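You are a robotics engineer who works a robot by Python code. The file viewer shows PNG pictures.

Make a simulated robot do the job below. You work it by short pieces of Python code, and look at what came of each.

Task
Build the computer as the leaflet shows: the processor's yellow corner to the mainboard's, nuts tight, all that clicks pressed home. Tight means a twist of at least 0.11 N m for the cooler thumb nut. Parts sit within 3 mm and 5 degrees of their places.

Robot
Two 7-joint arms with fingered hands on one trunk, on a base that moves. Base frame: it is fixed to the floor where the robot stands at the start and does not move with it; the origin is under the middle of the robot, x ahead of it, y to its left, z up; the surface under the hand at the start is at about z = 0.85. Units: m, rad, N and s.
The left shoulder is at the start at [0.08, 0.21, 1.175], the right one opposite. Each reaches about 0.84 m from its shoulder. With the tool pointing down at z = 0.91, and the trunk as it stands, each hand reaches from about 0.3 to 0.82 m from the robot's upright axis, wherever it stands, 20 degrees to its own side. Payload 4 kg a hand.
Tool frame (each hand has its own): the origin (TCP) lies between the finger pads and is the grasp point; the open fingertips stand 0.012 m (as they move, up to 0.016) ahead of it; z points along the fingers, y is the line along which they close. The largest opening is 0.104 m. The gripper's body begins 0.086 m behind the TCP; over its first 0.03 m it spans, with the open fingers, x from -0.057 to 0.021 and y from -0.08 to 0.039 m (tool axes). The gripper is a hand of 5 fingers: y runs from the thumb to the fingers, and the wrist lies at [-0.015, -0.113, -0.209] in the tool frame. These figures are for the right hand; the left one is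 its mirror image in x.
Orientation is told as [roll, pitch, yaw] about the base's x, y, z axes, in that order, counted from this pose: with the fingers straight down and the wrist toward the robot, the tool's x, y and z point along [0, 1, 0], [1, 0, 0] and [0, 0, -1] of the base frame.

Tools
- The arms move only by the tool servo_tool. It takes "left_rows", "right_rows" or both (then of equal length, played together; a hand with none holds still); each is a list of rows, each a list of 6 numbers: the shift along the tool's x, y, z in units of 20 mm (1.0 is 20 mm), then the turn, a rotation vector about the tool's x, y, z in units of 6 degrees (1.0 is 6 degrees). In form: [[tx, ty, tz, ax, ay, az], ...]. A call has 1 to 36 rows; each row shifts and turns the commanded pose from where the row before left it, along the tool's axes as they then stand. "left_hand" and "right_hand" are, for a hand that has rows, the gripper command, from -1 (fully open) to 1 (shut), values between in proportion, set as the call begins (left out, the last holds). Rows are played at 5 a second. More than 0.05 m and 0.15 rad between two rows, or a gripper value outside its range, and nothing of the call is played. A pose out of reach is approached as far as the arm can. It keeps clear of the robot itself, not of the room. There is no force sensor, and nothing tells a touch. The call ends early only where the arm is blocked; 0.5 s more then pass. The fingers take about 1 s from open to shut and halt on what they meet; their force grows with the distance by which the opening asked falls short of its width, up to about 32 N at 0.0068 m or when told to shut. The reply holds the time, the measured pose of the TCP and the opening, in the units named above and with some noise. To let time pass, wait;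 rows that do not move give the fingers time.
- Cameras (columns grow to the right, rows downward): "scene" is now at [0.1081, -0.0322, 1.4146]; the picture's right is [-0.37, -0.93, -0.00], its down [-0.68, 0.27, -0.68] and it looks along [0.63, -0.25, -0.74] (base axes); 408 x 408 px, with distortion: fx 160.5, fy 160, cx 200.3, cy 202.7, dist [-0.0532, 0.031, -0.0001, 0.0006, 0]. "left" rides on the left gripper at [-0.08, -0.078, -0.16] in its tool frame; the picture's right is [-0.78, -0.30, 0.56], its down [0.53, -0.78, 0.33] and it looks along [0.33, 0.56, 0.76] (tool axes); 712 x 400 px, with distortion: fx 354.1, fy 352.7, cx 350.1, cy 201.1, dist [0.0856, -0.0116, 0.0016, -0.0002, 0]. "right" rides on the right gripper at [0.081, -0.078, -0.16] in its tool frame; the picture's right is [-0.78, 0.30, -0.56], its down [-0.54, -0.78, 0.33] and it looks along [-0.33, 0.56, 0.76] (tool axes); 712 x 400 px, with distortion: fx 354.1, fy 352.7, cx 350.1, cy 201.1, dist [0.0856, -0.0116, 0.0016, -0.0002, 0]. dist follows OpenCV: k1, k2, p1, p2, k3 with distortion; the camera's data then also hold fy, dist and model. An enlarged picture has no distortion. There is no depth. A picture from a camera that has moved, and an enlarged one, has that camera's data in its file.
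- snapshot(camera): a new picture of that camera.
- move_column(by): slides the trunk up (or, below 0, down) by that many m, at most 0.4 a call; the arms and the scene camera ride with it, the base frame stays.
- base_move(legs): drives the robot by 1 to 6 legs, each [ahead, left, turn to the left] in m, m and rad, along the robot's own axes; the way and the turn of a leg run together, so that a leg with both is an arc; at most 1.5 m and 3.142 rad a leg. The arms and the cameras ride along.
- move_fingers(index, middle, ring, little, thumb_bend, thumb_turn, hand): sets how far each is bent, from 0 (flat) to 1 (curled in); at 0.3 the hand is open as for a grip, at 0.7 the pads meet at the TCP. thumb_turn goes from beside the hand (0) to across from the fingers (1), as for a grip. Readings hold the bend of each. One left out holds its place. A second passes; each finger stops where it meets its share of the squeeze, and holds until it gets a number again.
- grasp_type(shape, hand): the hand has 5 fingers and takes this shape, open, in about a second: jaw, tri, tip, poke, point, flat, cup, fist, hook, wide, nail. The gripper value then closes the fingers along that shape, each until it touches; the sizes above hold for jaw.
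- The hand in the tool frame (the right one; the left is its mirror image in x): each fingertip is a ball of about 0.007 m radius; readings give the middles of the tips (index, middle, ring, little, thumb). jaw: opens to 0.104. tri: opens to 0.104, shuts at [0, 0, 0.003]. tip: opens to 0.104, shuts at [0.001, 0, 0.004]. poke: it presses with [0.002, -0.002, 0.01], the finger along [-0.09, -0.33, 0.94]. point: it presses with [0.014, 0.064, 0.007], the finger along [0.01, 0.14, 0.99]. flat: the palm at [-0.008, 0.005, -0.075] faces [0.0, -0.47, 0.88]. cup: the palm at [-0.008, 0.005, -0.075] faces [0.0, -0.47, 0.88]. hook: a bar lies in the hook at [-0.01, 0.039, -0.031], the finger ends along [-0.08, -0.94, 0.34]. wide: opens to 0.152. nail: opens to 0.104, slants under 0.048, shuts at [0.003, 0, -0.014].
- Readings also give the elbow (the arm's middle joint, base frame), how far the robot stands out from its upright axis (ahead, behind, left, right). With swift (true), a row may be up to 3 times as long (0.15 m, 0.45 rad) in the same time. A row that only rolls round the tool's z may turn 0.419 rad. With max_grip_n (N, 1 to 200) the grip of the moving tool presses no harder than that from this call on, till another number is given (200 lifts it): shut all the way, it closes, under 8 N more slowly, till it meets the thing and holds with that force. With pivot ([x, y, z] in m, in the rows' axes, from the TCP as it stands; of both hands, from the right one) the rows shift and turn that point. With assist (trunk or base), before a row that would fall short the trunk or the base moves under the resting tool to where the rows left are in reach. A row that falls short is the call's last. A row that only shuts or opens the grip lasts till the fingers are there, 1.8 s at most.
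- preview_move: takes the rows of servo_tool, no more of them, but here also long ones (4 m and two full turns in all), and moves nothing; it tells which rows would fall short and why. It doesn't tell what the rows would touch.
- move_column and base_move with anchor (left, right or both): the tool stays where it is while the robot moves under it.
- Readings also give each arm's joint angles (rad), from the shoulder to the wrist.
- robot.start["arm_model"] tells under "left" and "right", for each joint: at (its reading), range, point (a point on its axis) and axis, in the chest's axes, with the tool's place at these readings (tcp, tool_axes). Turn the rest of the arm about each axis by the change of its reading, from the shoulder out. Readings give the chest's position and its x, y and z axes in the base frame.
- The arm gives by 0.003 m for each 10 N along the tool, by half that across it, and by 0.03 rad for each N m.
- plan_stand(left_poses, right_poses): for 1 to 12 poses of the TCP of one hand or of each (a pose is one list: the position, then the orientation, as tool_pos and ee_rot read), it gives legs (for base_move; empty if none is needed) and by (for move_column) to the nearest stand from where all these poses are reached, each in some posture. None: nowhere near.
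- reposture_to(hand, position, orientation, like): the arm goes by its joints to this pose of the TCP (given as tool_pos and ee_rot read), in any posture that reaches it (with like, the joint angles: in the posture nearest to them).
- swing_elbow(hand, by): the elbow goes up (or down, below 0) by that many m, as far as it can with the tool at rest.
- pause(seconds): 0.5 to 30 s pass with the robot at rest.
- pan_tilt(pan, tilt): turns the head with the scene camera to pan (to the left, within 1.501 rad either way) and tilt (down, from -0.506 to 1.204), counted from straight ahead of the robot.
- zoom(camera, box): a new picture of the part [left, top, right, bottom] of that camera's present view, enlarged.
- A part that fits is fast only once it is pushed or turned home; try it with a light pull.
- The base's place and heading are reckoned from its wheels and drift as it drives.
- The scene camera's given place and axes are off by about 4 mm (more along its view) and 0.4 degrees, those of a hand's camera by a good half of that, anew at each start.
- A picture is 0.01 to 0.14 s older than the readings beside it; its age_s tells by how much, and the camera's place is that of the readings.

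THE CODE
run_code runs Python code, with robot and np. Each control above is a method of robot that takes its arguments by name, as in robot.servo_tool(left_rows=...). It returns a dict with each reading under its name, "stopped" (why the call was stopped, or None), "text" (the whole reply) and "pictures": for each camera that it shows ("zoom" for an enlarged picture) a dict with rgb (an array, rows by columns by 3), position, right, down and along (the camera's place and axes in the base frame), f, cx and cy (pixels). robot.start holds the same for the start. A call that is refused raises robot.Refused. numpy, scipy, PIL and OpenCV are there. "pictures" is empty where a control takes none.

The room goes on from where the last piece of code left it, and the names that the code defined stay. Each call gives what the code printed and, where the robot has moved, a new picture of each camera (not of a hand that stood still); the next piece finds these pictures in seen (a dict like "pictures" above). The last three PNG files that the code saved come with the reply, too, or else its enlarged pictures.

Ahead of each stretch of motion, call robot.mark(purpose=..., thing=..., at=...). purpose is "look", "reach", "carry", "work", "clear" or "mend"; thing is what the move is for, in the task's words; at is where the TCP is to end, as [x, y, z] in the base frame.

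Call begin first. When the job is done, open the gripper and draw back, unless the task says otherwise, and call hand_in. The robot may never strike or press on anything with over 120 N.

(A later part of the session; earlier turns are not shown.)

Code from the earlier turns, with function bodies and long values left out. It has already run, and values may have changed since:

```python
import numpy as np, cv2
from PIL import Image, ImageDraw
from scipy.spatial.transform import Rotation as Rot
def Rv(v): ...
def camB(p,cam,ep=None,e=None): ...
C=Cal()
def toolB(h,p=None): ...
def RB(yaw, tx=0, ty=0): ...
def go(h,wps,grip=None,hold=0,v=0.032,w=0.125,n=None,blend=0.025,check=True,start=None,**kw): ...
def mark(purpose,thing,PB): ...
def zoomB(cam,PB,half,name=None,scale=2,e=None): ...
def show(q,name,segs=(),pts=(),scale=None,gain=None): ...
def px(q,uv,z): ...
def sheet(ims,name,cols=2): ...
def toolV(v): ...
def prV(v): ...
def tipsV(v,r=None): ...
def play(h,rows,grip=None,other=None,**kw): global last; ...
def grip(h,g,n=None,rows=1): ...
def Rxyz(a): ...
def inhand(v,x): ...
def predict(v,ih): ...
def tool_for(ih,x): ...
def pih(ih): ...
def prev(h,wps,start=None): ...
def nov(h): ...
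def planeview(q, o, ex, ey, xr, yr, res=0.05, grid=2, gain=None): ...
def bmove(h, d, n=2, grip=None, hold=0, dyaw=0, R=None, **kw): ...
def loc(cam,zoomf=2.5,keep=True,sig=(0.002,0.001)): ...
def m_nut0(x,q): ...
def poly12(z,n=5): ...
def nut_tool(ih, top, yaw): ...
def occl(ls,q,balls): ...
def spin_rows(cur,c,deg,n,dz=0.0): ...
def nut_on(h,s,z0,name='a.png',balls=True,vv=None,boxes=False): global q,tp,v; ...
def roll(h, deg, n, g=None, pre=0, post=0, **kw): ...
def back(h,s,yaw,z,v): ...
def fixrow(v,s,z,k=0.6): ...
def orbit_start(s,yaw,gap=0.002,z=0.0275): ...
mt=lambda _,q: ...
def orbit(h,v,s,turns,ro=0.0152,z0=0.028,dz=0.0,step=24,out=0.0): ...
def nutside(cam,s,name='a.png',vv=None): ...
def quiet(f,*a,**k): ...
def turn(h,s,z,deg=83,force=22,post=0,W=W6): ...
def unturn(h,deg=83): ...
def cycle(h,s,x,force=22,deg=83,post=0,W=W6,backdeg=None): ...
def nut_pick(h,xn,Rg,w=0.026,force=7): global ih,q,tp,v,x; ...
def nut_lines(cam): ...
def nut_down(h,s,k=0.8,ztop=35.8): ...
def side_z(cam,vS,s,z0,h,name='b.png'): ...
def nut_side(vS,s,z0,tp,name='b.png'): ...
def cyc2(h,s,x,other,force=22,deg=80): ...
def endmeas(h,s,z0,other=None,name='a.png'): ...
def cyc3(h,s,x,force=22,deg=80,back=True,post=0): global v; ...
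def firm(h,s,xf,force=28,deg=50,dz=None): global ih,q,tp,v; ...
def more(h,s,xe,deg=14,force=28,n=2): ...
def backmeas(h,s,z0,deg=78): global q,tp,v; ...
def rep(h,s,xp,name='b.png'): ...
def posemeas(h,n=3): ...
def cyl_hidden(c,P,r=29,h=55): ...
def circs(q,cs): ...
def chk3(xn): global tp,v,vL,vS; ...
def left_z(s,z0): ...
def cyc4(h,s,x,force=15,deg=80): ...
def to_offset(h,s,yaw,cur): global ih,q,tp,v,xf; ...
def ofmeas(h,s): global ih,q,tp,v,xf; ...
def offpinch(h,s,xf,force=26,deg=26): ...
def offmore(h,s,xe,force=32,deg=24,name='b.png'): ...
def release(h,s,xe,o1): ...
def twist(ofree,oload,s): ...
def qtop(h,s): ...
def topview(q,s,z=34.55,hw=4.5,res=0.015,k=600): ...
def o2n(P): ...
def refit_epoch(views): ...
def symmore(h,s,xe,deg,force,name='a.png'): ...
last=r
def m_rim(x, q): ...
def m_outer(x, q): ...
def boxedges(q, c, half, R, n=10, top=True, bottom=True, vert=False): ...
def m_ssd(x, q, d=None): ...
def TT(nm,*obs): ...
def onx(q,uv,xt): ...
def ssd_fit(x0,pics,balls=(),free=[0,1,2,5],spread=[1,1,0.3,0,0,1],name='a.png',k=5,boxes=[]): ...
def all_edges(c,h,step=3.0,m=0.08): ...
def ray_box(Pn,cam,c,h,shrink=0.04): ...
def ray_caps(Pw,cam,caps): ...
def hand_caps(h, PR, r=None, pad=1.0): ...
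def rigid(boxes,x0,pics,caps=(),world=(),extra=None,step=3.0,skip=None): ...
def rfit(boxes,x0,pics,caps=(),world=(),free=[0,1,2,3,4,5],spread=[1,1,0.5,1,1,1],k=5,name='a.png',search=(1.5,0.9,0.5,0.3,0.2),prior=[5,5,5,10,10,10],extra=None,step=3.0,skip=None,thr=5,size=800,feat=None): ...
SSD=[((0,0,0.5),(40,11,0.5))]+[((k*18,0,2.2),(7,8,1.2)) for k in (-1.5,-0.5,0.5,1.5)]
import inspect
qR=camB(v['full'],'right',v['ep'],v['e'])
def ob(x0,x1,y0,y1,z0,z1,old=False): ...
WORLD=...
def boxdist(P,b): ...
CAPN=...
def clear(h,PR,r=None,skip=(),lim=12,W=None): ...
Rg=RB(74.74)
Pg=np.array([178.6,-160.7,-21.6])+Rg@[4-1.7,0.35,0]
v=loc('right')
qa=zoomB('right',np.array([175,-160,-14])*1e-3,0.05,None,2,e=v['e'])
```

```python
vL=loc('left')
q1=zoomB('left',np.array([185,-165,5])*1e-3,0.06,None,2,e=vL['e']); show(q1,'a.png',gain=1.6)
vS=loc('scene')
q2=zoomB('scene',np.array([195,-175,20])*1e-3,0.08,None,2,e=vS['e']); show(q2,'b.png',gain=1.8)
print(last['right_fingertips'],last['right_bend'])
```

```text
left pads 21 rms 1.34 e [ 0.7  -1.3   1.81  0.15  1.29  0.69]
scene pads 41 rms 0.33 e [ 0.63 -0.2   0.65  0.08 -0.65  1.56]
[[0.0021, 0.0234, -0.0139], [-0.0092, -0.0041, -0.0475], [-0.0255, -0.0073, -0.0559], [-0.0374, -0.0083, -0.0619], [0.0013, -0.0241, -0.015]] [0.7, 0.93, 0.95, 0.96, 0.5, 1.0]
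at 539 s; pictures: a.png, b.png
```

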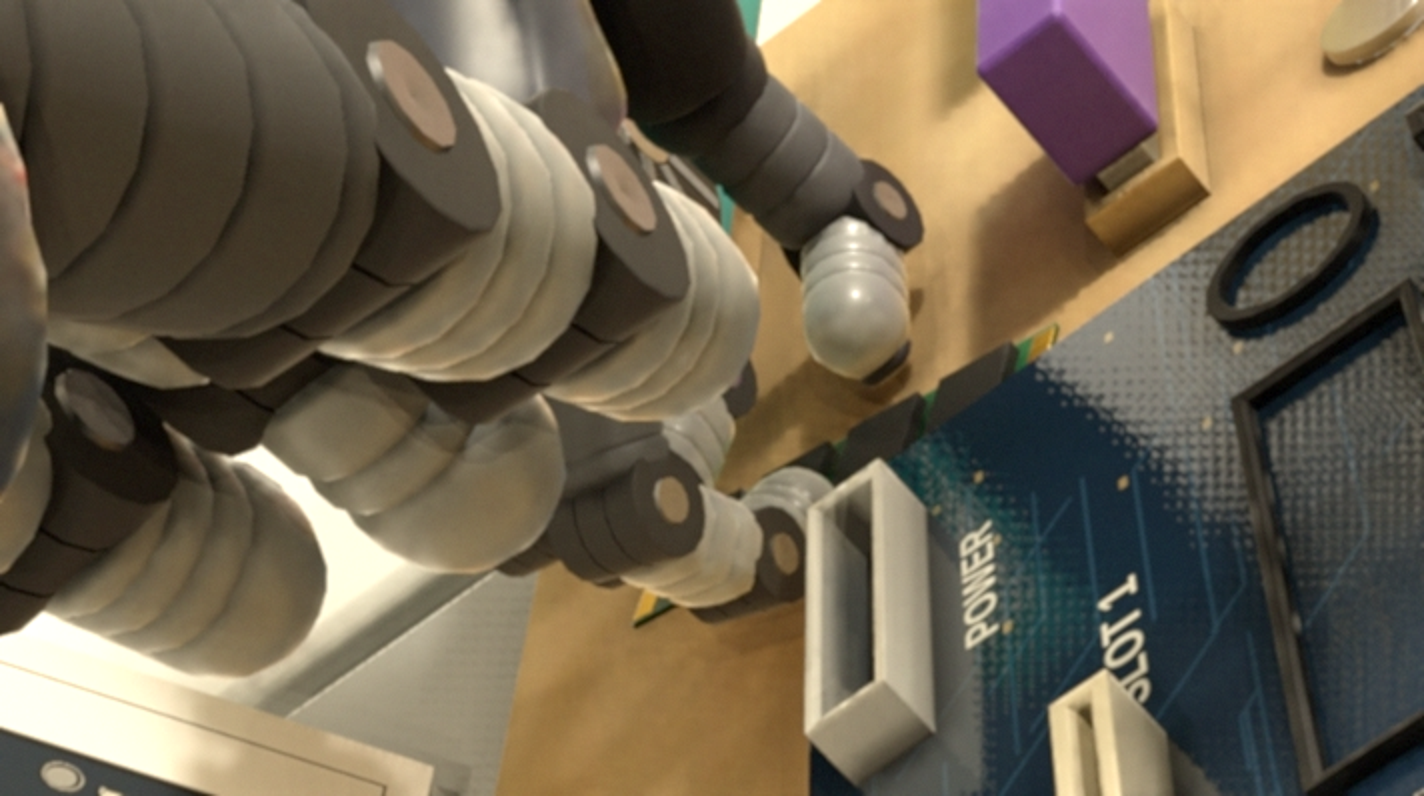

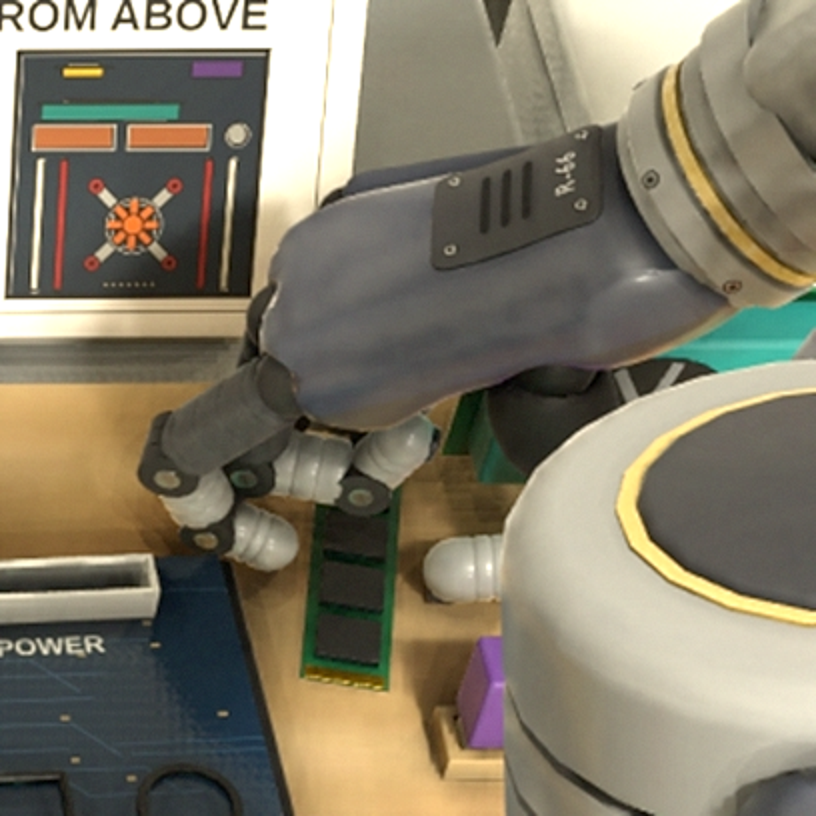

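```python
P,R=toolV(v); P=P*1e3
q1=zoomB('left',(P+R@[1.3,-20,-8])*1e-3,0.02,None,2,e=vL['e'])
o=P+R@[0,-17.5,0]; o[2]=0
ims=[planeview(q1,o,R[:,0]*[1,1,0],[0,0,1],(-14,14),(-22,6),res=0.04,grid=2,gain=1.8)]
q2=zoomB('scene',(P+R@[1.3,0,-8])*1e-3,0.035,None,2,e=vS['e'])
o=P+R@[1.5,0,0]; o[2]=0
ims.append(planeview(q2,o,-R[:,1]*[1,1,0],[0,0,1],(-35,35),(-40,10),res=0.08,grid=4,gain=1.8))
sheet(ims,'a.png')
```

```text
at 539 s; pictures: a.png
```

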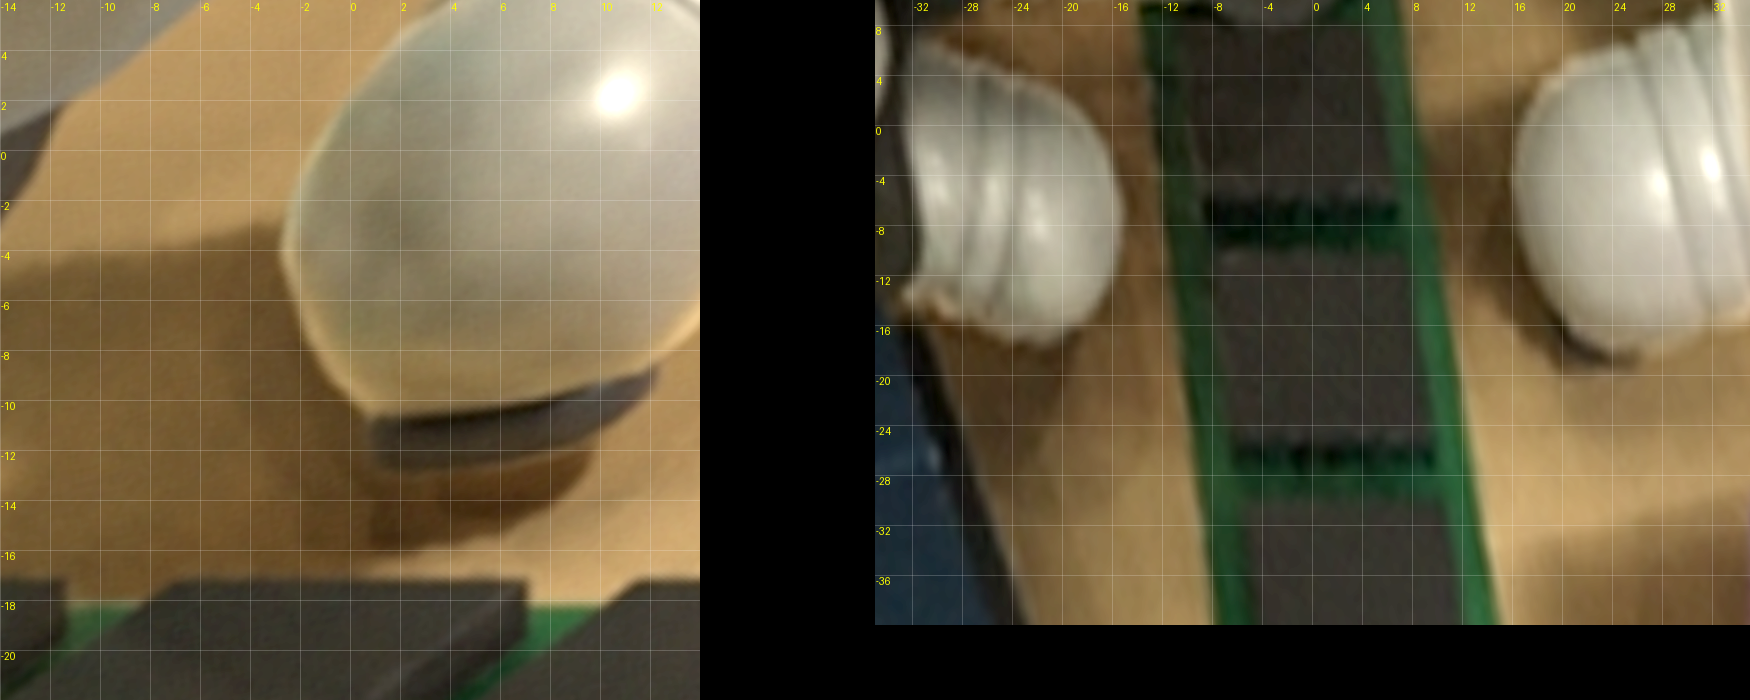

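```python
r=bmove('right',[0.2,0.2,-2.6],n=2)
v=loc('right'); prV(v); print(r['right_fingertips'][0],r['right_fingertips'][4])
P,R=toolV(v); P=P*1e3
q1=zoomB('left',(P+R@[1.3,-20,-8])*1e-3,0.02,None,2,e=vL['e'])
o=P+R@[0,-17.5,0]; o[2]=0
ims=[planeview(q1,o,R[:,0]*[1,1,0],[0,0,1],(-14,14),(-22,6),res=0.04,grid=2,gain=1.8)]
sheet(ims,'a.png')
```

```text
t 539.2 stopped None right w 0.0323 q [-0.073, 1.243, 1.414, 0.494, -0.641, -1.527, -1.868] elbowB [-0.097 -0.122  0.25 ]
right B mm [ 174.42 -157.27  -21.79] rpy [ 0.25 -0.35 74.56]
right pads 10 rms 0.88 e [ 0.98  0.05  0.34  1.62  3.17 -0.07]
right by pads: B mm [ 176.66 -159.81  -21.89] rpy [ 0.28 -0.41 74.58]
[0.0021, 0.0234, -0.0139] [0.0013, -0.0241, -0.015]
at 539 s; pictures: scene, a.png
```

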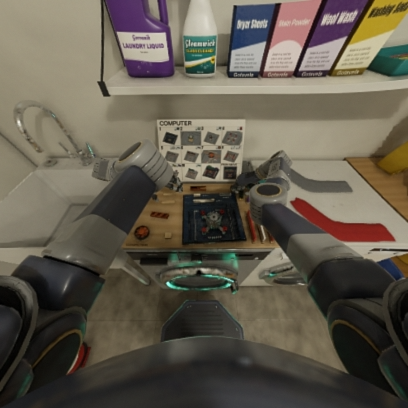

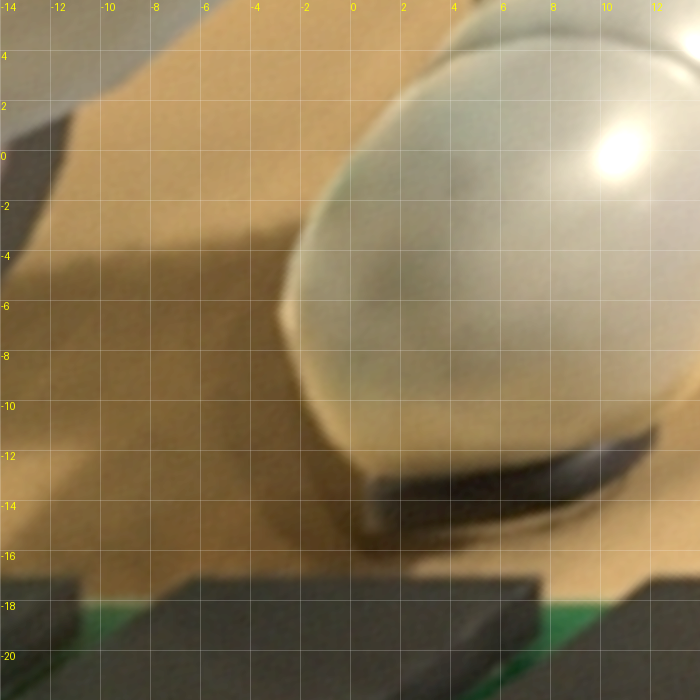

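```python
r=bmove('right',[0,0,-0.8],n=1)
r=grip('right',1,5)
v=loc('right'); prV(v)
P,R=toolV(v); P=P*1e3
q1=zoomB('left',(P+R@[1.3,-10,-8])*1e-3,0.035,None,2,e=vL['e']); show(q1,'b.png',gain=1.8)
qa=zoomB('right',np.array([175,-160,-14])*1e-3,0.05,None,2,e=v['e']); show(qa,'a.png')
vS=loc('scene')
q2=zoomB('scene',(P+R@[1.3,0,-8])*1e-3,0.05,None,2,e=vS['e']); show(q2,'c.png',gain=1.8)
```

```text
t 539.8 stopped None right w 0.0323 q [-0.072, 1.241, 1.412, 0.49, -0.641, -1.525, -1.868] elbowB [-0.097 -0.118  0.25 ]
right B mm [ 174.37 -157.25  -21.87] rpy [ 0.2  -0.31 74.57]
t 540.5 stopped None right w 0.0238 q [-0.073, 1.241, 1.414, 0.492, -0.639, -1.525, -1.868] elbowB [-0.093 -0.12   0.247]
right B mm [ 174.   -156.22  -22.78] rpy [ 0.3  -0.41 74.52]
   tips [0.0036, 0.0163, -0.0139] [-0.0092, -0.0041, -0.0475] [0.0017, -0.0186, -0.015]
right pads 10 rms 0.76 e [ 0.95 -0.23 -1.02  2.68  2.68  0.96]
right by pads: B mm [ 177.46 -157.79  -22.91] rpy [ 0.29 -0.42 74.6 ]
scene pads 41 rms 0.28 e [ 0.55 -0.14  0.41 -0.15 -0.68  1.32]
at 541 s; pictures: scene, right, b.png, a.png, c.png
```

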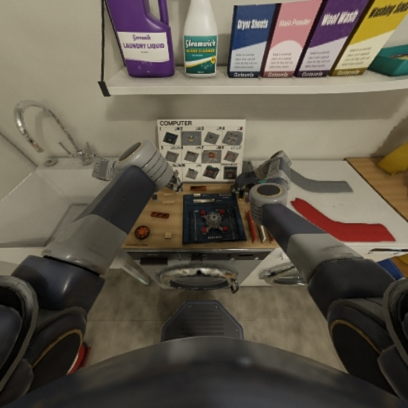

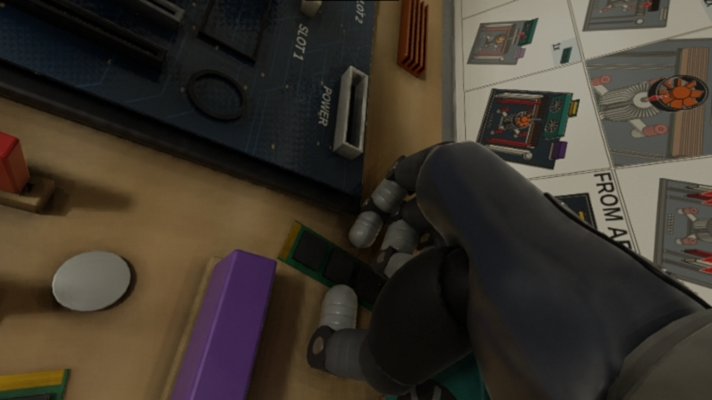

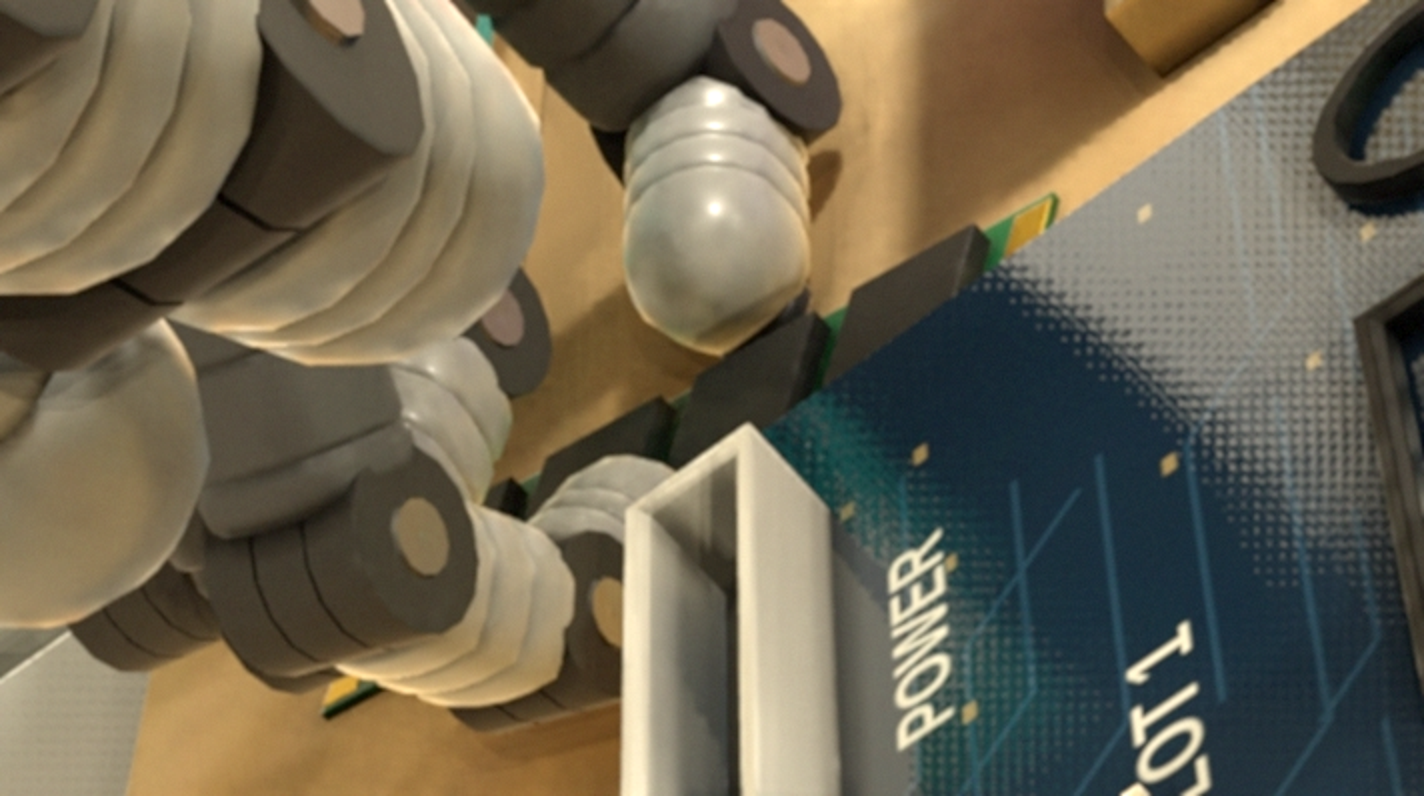

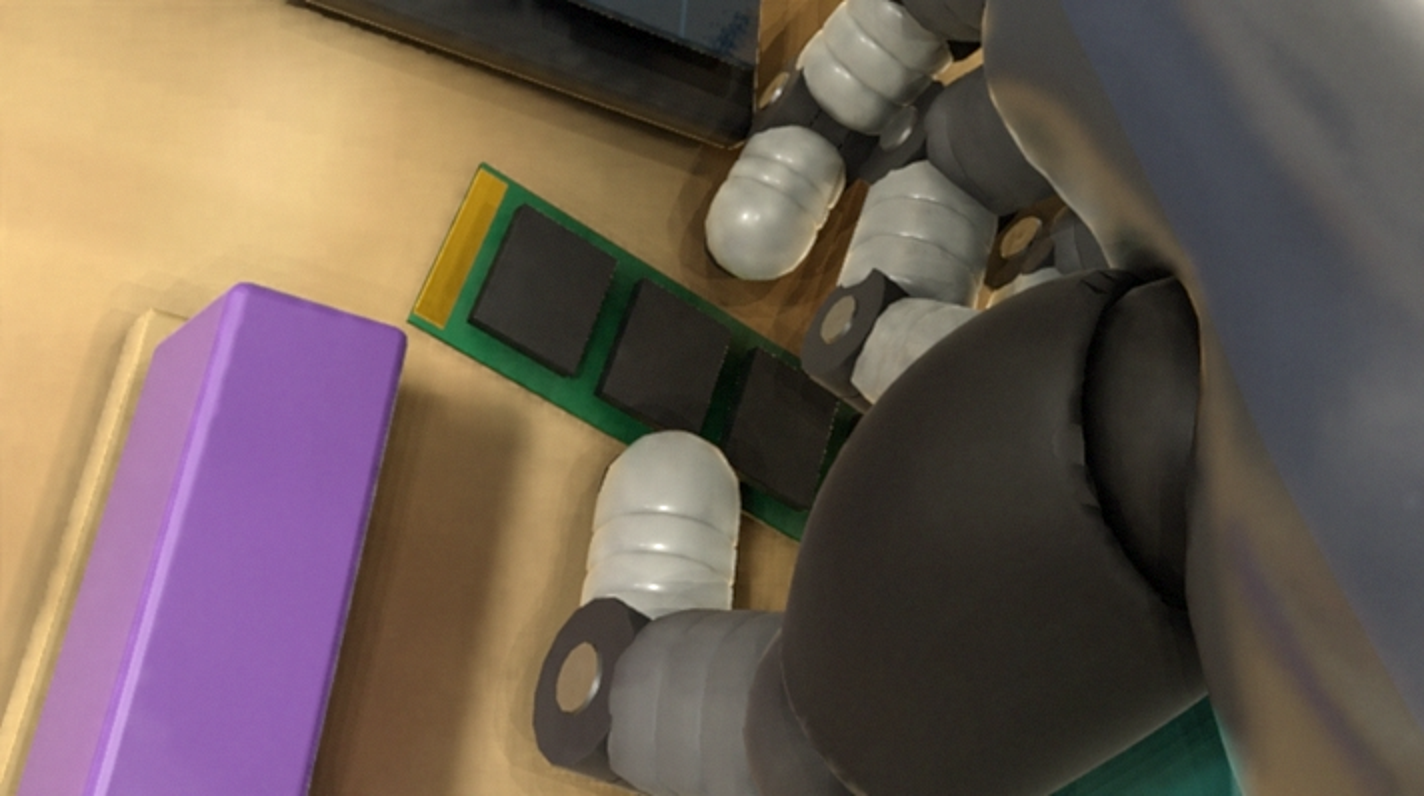

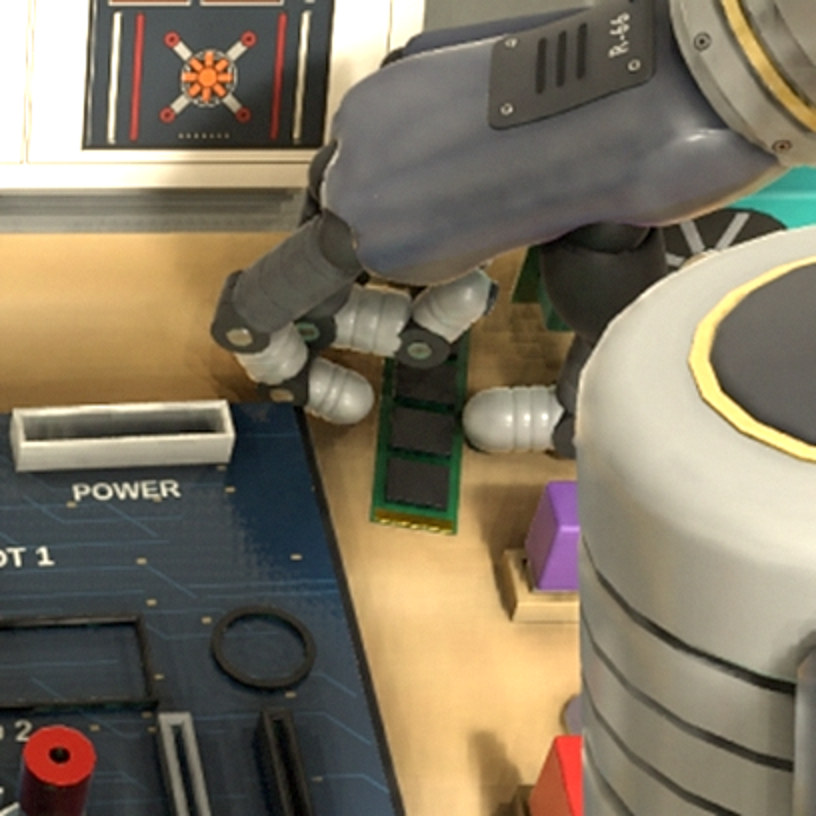

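```python
r=play('right',[[0,-0.02,-0.015,0,0,0],[0,-0.02,-0.012,0,0,0],[0]*6,[0]*6],1,max_grip_n=6.5)
print(r['right_fingertips'][0],r['right_fingertips'][4])
v=loc('right'); prV(v)
P,R=toolV(v); P=P*1e3
qa=zoomB('right',np.array([175,-160,-14])*1e-3,0.05,None,2,e=v['e']); show(qa,'a.png')
vS=loc('scene')
q2=zoomB('scene',(P+R@[1.3,0,-8])*1e-3,0.03,None,2,e=vS['e']); show(q2,'c.png',gain=1.8)
```

```text
t 541.8 stopped None right w 0.0139 q [-0.072, 1.243, 1.412, 0.49, -0.639, -1.525, -1.866] elbowB [-0.095 -0.122  0.247]
right B mm [ 175.62 -157.25  -22.94] rpy [ 0.23 -0.37 74.56]
[0.0035, 0.0139, -0.0149] [0.0028, -0.0138, -0.0153]
right pads 12 rms 2.82 e [0.31 0.32 1.26 1.2  2.39 0.08]
right by pads: B mm [ 177.39 -159.17  -23.13] rpy [ 0.26 -0.41 74.51]
scene pads 40 rms 0.29 e [ 0.39 -0.21  0.44  0.02 -0.81  1.25]
at 542 s; pictures: scene, right, a.png, c.png
```

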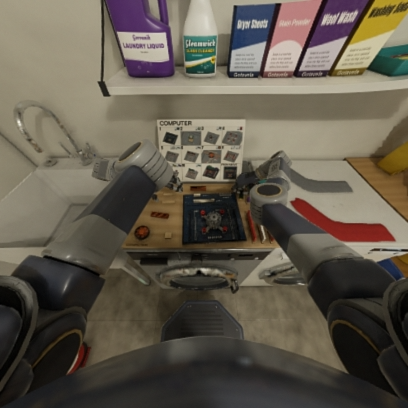

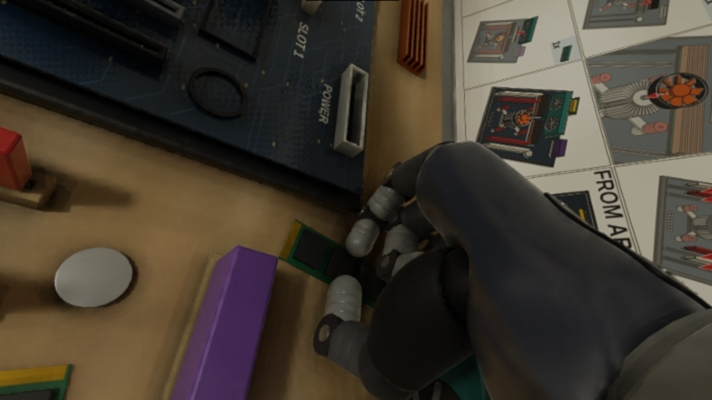

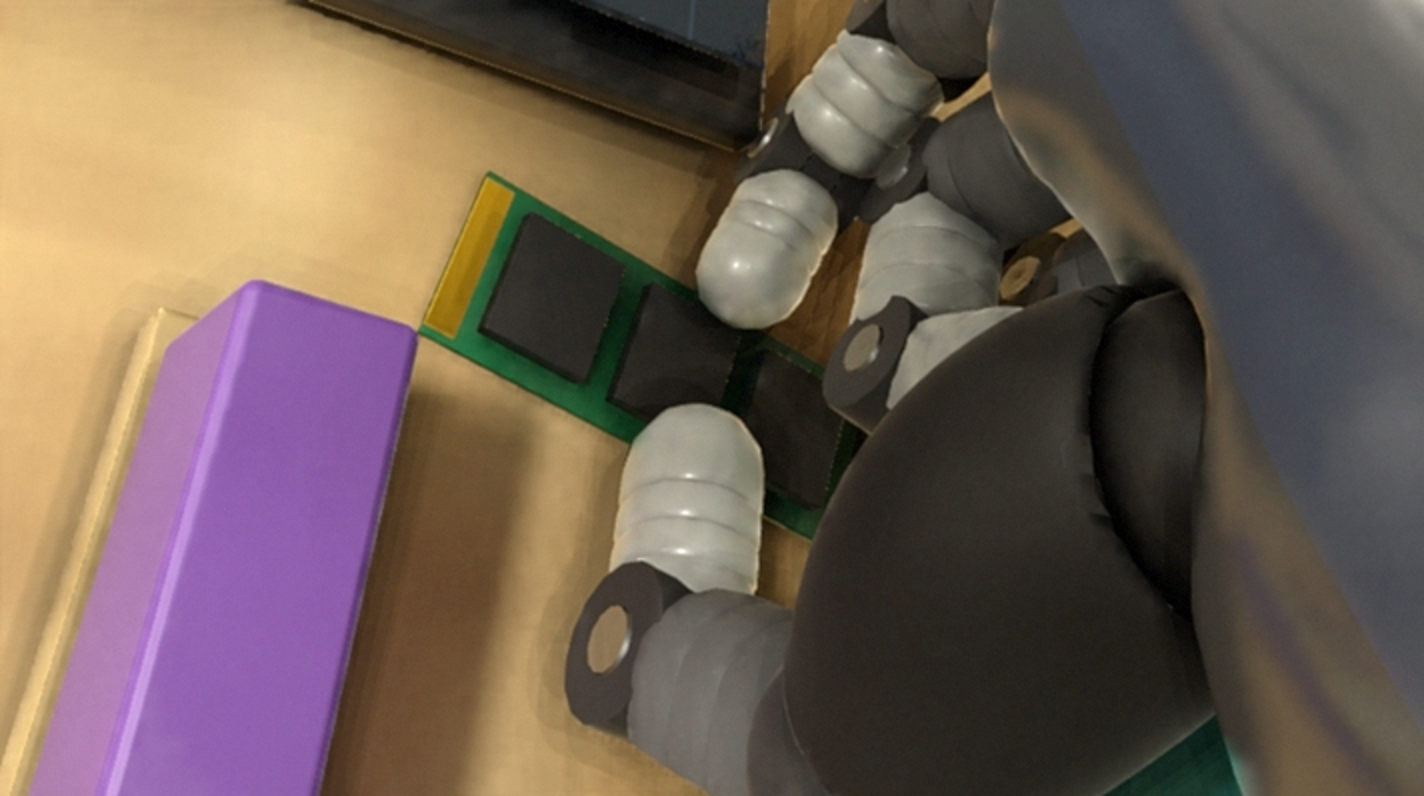

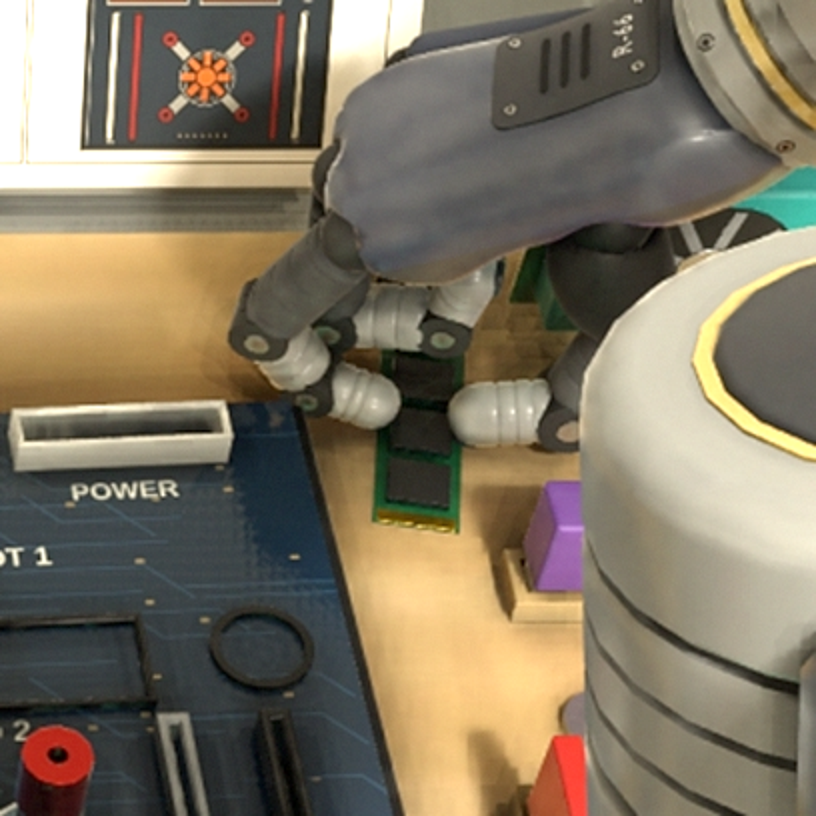

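```python
C.views.pop(-2) if C.views[-2]['cam']=='right' else None
mark('carry','SSD',np.array([177,-159,20])*1e-3)
r=play('right',[[0,0,-z/20,0,0,0] for z in (3,6,8,8,8,7,4)],1,max_grip_n=5)
print(r['right_fingertips'][0],r['right_fingertips'][4])
v=loc('right'); prV(v)
P,R=toolV(v); P=P*1e3
qa=zoomB('right',(P+R@[0,0,-7])*1e-3,0.045,None,2,e=v['e']); show(qa,'a.png')
vS=loc('scene')
q2=zoomB('scene',(P+R@[1.3,0,-8])*1e-3,0.03,None,2,e=vS['e']); show(q2,'c.png',gain=1.8)
q1=zoomB('left',(P+R@[1.3,0,-8])*1e-3,0.045,None,2,e=vL['e']); show(q1,'b.png',gain=1.8)
```

```text
t 543.6 stopped None right w 0.0116 q [-0.117, 1.295, 1.384, 0.595, -0.639, -1.627, -1.852] elbowB [-0.093 -0.106  0.262]
right B mm [ 173.73 -157.83   17.6 ] rpy [ 0.31 -0.19 74.8 ]
[0.0036, 0.0125, -0.0139] [0.0031, -0.014, -0.0157]
right pads 15 rms 0.62 e [-0.67  1.97  1.25  1.64  2.84 -0.28]
right by pads: B mm [ 176.15 -160.44   17.91] rpy [ 0.25 -0.25 74.69]
scene pads 40 rms 0.34 e [ 0.61 -0.24  0.46  0.02 -0.65  1.24]
at 544 s; pictures: scene, right, a.png, c.png, b.png
```

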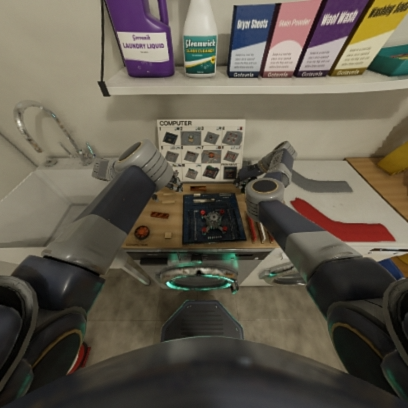

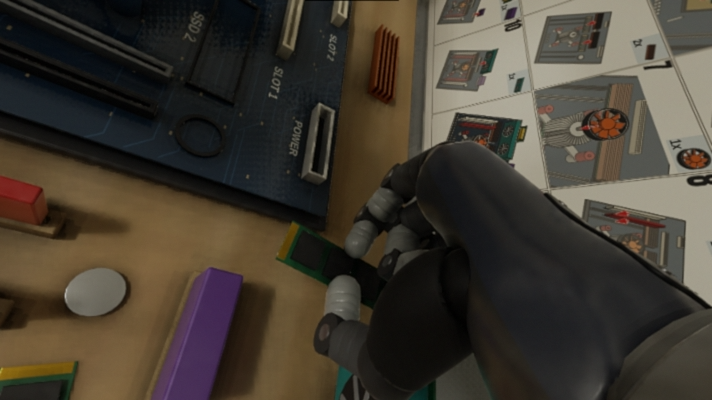

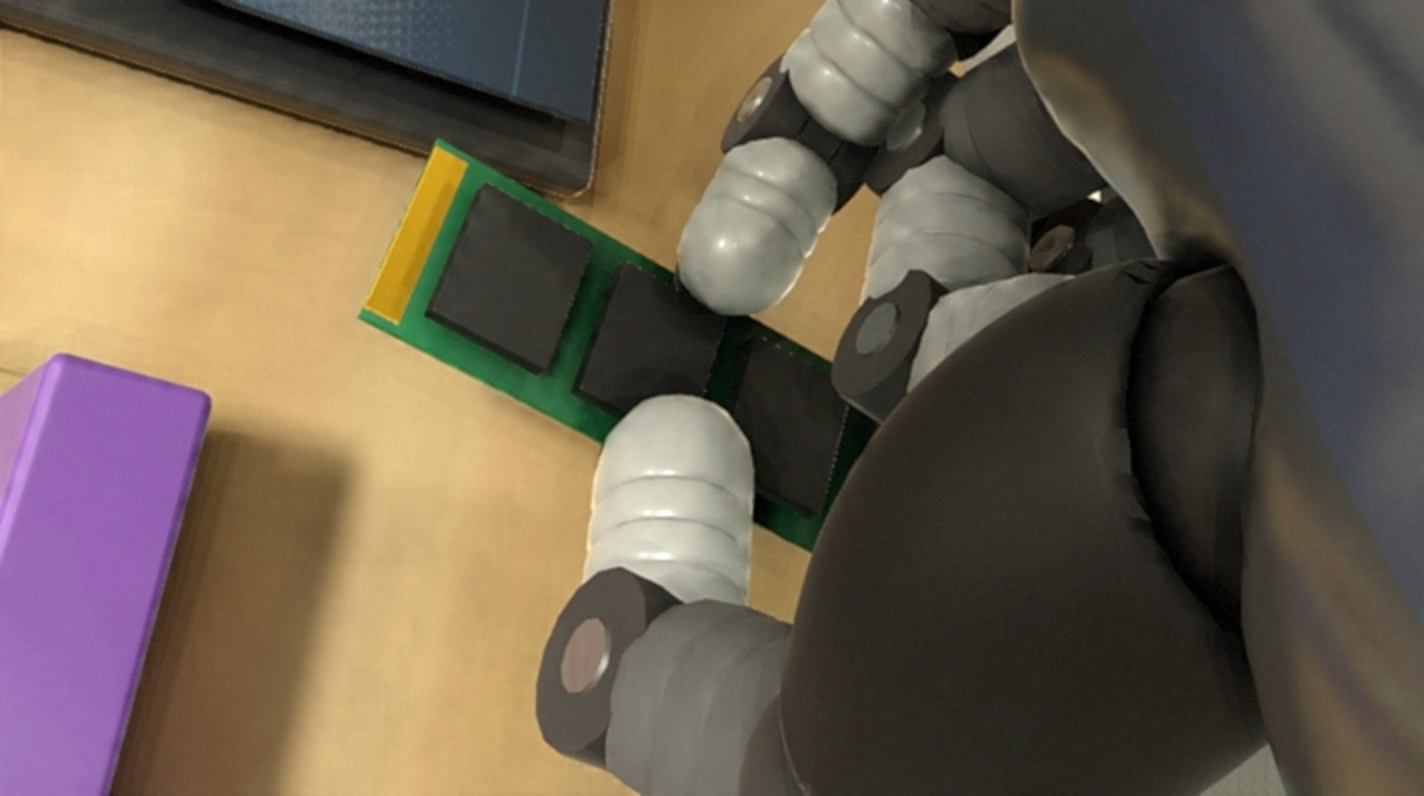

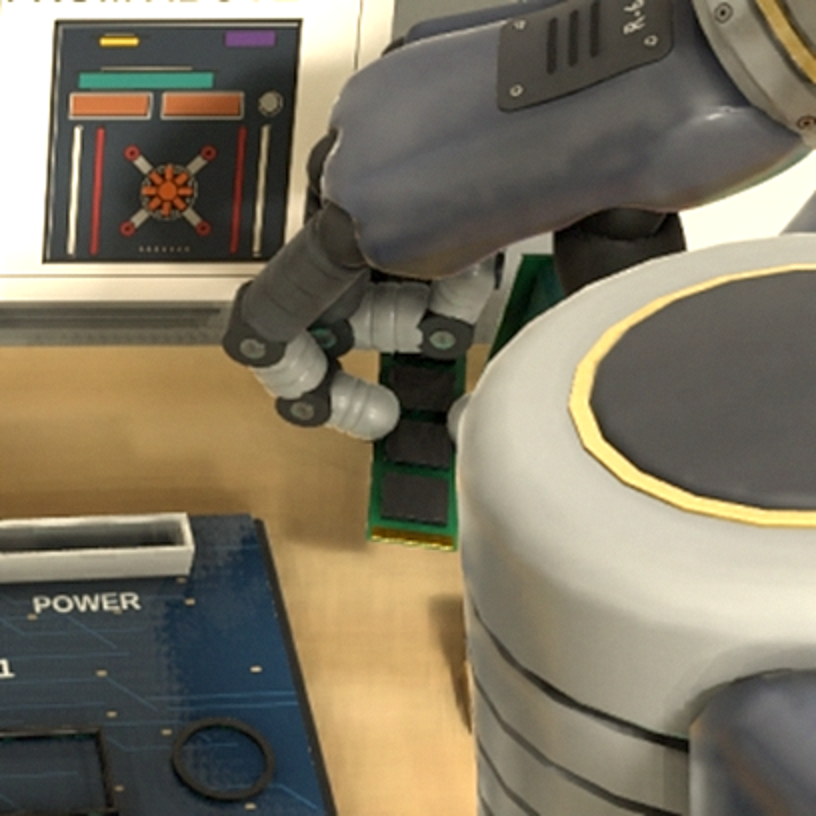

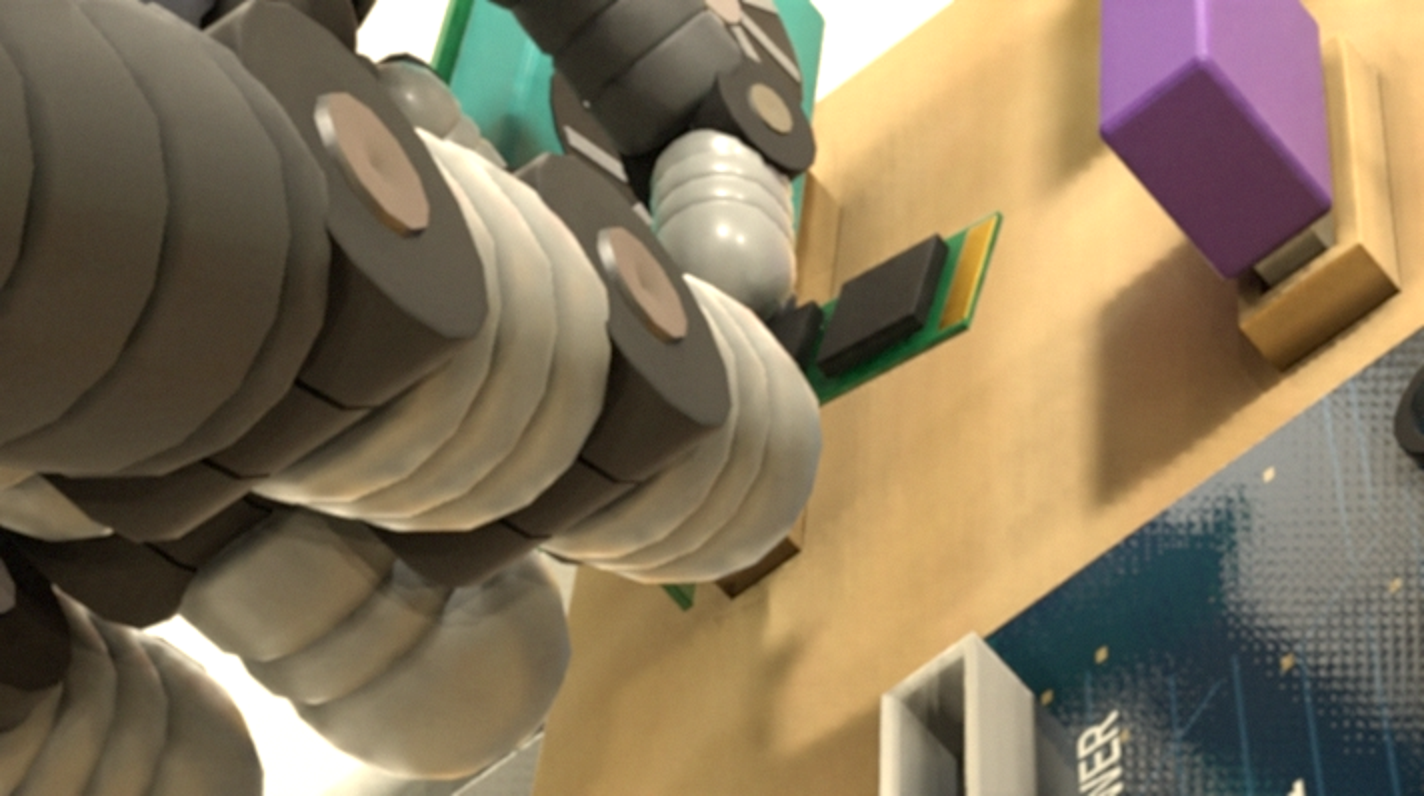

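```python
caps=hand_caps('right',toolV(v))+hand_caps('left',toolV(vL))
x0=np.r_[P+R@[-1.5,-1,-7],0,0,-15.3]
q2w=[(np.array([0,0,0.]),np.zeros(3))]
xA=rfit(SSD,x0,[qa,q1],caps,spread=[1,1,1,2,2,1],k=8)
ihA=inhand(v,xA); pih(ihA)
FR1=np.array([89.7,66.2]); FR2=np.array([89.7,-29.4])
for FR in (FR1,FR2):
    Pt,Rt=tool_for(ihA,[FR[0],FR[1],3,0,0,-90]); print(np.round(Pt*1e3,2),np.round(Rot.from_matrix(Rt@RB(0).T).as_euler('xyz',degrees=True),2),clear('right',(Pt,Rt)))
```

```text
fit [ 178.03 -161.86   24.06   -0.97   -3.29  -14.68] sd [0.04 0.06 0.11 0.24 0.19 0.13] inl 118 of 145
in hand mm [-2.16 -0.85 -6.16] rot [ -1.22  -3.54 -89.36]
[90.7  68.72 -3.  ] [ 3.56 -1.18 -0.64] ['board:idx_tip 4.1', 'slot1:idx_mid -2.7', 'rs74:th_tip -1.6']
[ 90.7  -26.88  -3.  ] [ 3.56 -1.18 -0.64] ['board:idx_tip 4.1', 'slot1:idx_mid 1.5', 'cooler:th_prox 5.7', 'nut1-1:th_mid -3.1']
at 544 s; pictures: a.png
```

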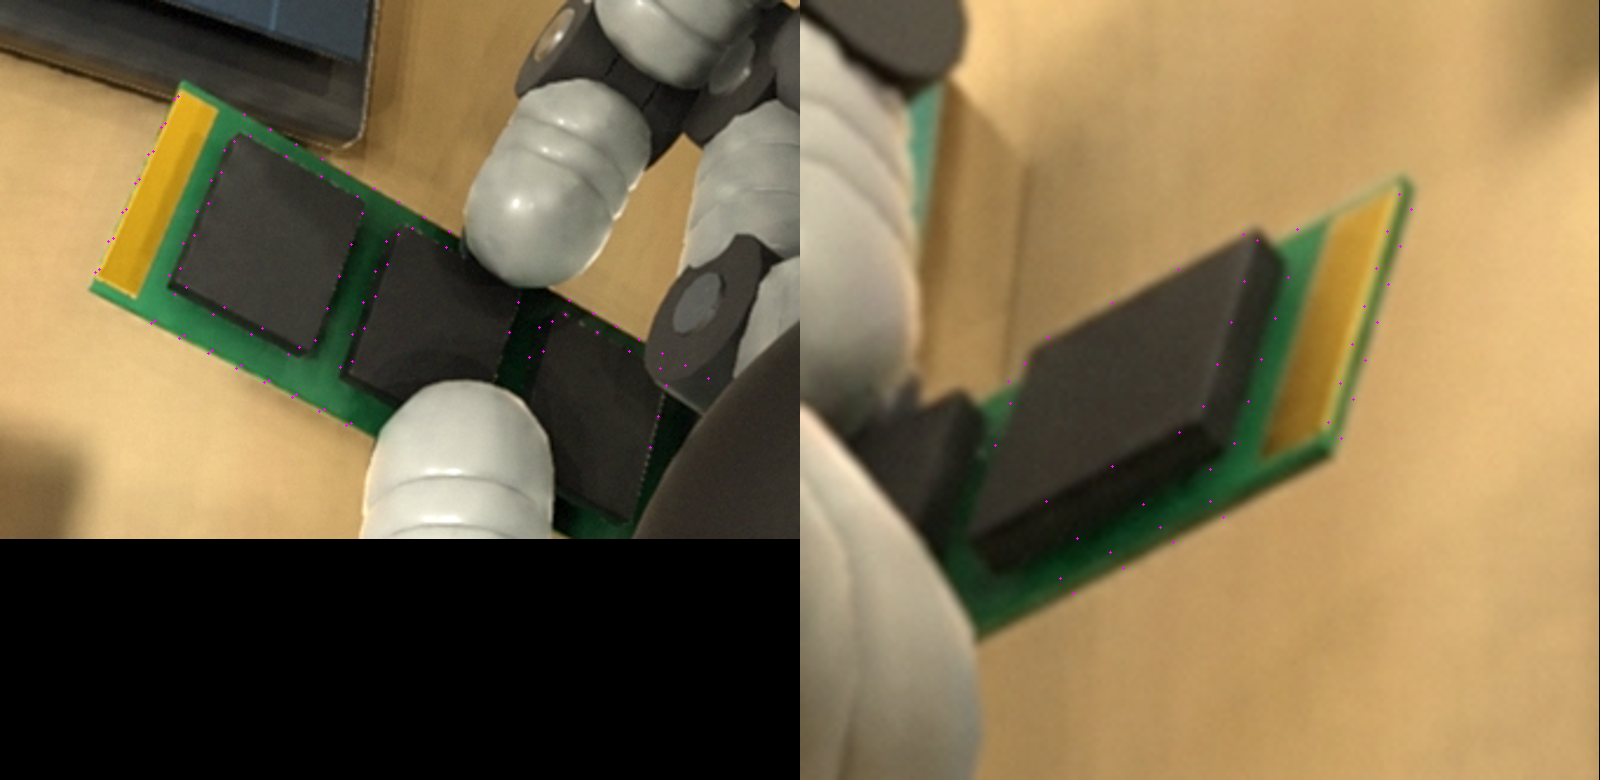

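```python
for k in list(WORLD):
    if k.startswith('nut'): WORLD[k][1]=np.array([7.5,7.5,17.25])
def boxdist(P,b):
    c,h,yaw=b[:3]; Q=(P-c)@Rxyz([0,0,yaw])
    if len(b)>3: d=np.stack([np.linalg.norm(Q[...,:2],axis=-1)-h[0],np.abs(Q[...,2])-h[2]],-1)
    else: d=np.abs(Q)-h
    return np.linalg.norm(np.maximum(d,0),axis=-1)+np.minimum(d.max(-1),0)
for k in list(WORLD):
    if (k.startswith('nut') or k=='cooler') and len(WORLD[k])==3: WORLD[k].append('cyl')
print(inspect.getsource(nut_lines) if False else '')
def pathclear(h,wps,start,r=None,skip=(),lim=8,n=8,held=None):
    W=[start]+[(np.array(P,float),RB(R) if np.isscalar(R) else R) for P,R in wps]; best={}
    for (P0,R0_),(P1,R1) in zip(W[:-1],W[1:]):
        rv=Rot.from_matrix(R1@R0_.T).as_rotvec()
        for t in np.linspace(0,1,n):
            PR=(P0+t*(P1-P0),Rv(rv*t)@R0_)
            for s_ in clear(h,PR,r,skip,lim):
                nm,d=s_.split(' '); d=float(d); k=nm.split(':')[0]
                if k not in best or d<best[k][0]: best[k]=(d,nm,np.round(PR[0]*1e3).tolist())
            if held:
                ih,boxes=held; pts=np.vstack([l for c,hh in boxes for l in all_edges(c,hh,6.0)]); Pw=((pts@ih[1].T+ih[0]*1e3)@PR[1].T)+PR[0]*1e3
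                for k,b in WORLD.items():
                    if k in skip: continue
                    d=boxdist(Pw,b).min()
                    if d<lim and ('h_'+k not in best or d<best['h_'+k][0]): best['h_'+k]=(round(d,1),'held:'+k,np.round(PR[0]*1e3).tolist())
    for k in best: print('   ',best[k])
Rt=RB(-0.64); Pt=np.r_[FR2,14]*1e-3-Rt@ihA[0]
wps=[(np.array([135,-95,42])*1e-3,RB(35)),(Pt+[0.002,0,0.028],Rt),(Pt,Rt)]
print(Pt); pathclear('right',wps,toolV(v),held=(ihA,SSD)); print(prev('right',wps,toolV(v)))
for zs_ in (5,3,1): print(zs_,clear('right',(np.r_[FR2,zs_]*1e-3-Rt@ihA[0],Rt)))
```

```text
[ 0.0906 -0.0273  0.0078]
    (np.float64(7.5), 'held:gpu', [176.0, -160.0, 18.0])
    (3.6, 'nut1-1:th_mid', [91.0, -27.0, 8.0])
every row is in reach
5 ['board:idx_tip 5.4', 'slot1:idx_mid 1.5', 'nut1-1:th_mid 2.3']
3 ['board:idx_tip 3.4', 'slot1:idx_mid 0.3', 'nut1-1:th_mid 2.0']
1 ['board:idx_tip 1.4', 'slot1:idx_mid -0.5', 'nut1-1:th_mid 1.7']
at 544 s; pictures: scene
```

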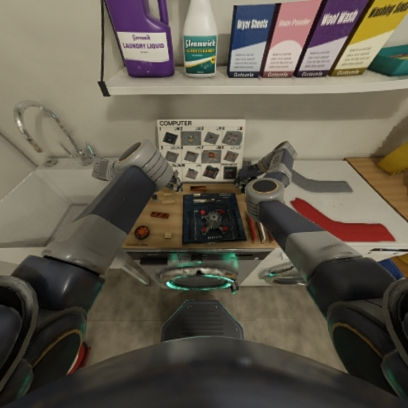

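```python
Pt=np.r_[FR2+[0.8,0.8],15]*1e-3-Rt@ihA[0]
wps=[(np.array([140,-100,45])*1e-3,RB(38)),(Pt+[0.003,0.002,0.03],Rt),(Pt,Rt)]
mark('carry','SSD',Pt)
r=go('right',wps,start=toolV(v),v=0.02,w=0.11)
print(r['right_fingertips'][0],r['right_fingertips'][4])
def ssdmeas(h,ih,name='a.png',boxes=SSD,half=0.045,other=True,free=[0,1,2,3,4,5],k=6,spread=[0.7,0.7,0.7,1.5,1.5,1],scene=False,**kw):
    global v,vL,vS
    oth='left' if h=='right' else 'right'
    vv=quiet(loc,h); prV(vv); x0=predict(vv,ih); pics=[zoomB(h,x0[:3]*1e-3,half,None,2,e=vv['e'])]
    caps=hand_caps(h,toolV(vv))
    if other:
        vo=quiet(loc,oth,keep=False); pics.append(zoomB(oth,x0[:3]*1e-3,half,None,2,e=vo['e'])); caps+=hand_caps(oth,toolV(vo))
        if oth=='left': vL=vo
    if scene:
        vS=quiet(loc,'scene',keep=False); pics.append(zoomB('scene',x0[:3]*1e-3,half,None,2,e=vS['e']))
    world=[(b[0],b[1]*([0.85,0.85,1] if len(b)>3 else 1)) for k_,b in WORLD.items() if k_!='board']
    print('pred',np.round(x0,2)); x=rfit(boxes,x0,pics,caps,world,spread=spread,k=k,name=name,free=free,**kw)
    ih2=inhand(vv,x); pih(ih2); ssdmeas.pics=pics
    return vv,x,ih2
v,xA,ihA2=ssdmeas('right',ihA)
```

```text
t 547.7 stopped None right w 0.0099 q [-1.203, 1.23, 1.716, 1.614, -0.834, -0.899, -0.668] elbowB [-0.283  0.122  0.251]
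right B mm [ 88.71 -25.63   9.11] rpy [-0.13 -0.23 -0.09]
[0.0043, 0.0131, -0.0134] [0.0016, -0.0138, -0.0158]
right by pads: B mm [ 89.85 -26.87   9.18] rpy [-0.1  -0.31 -0.13]
pred [ 88.96 -29.02  15.34  -0.9   -3.64 -89.51]
fit [ 88.68 -28.37  14.86  -0.57  -4.46 -84.07] sd [0.03 0.04 0.04 0.23 0.06 0.06] inl 192 of 246
in hand mm [-1.51 -1.14 -5.69] rot [ -0.88  -4.33 -83.91]
at 548 s; pictures: scene, right, a.png
```

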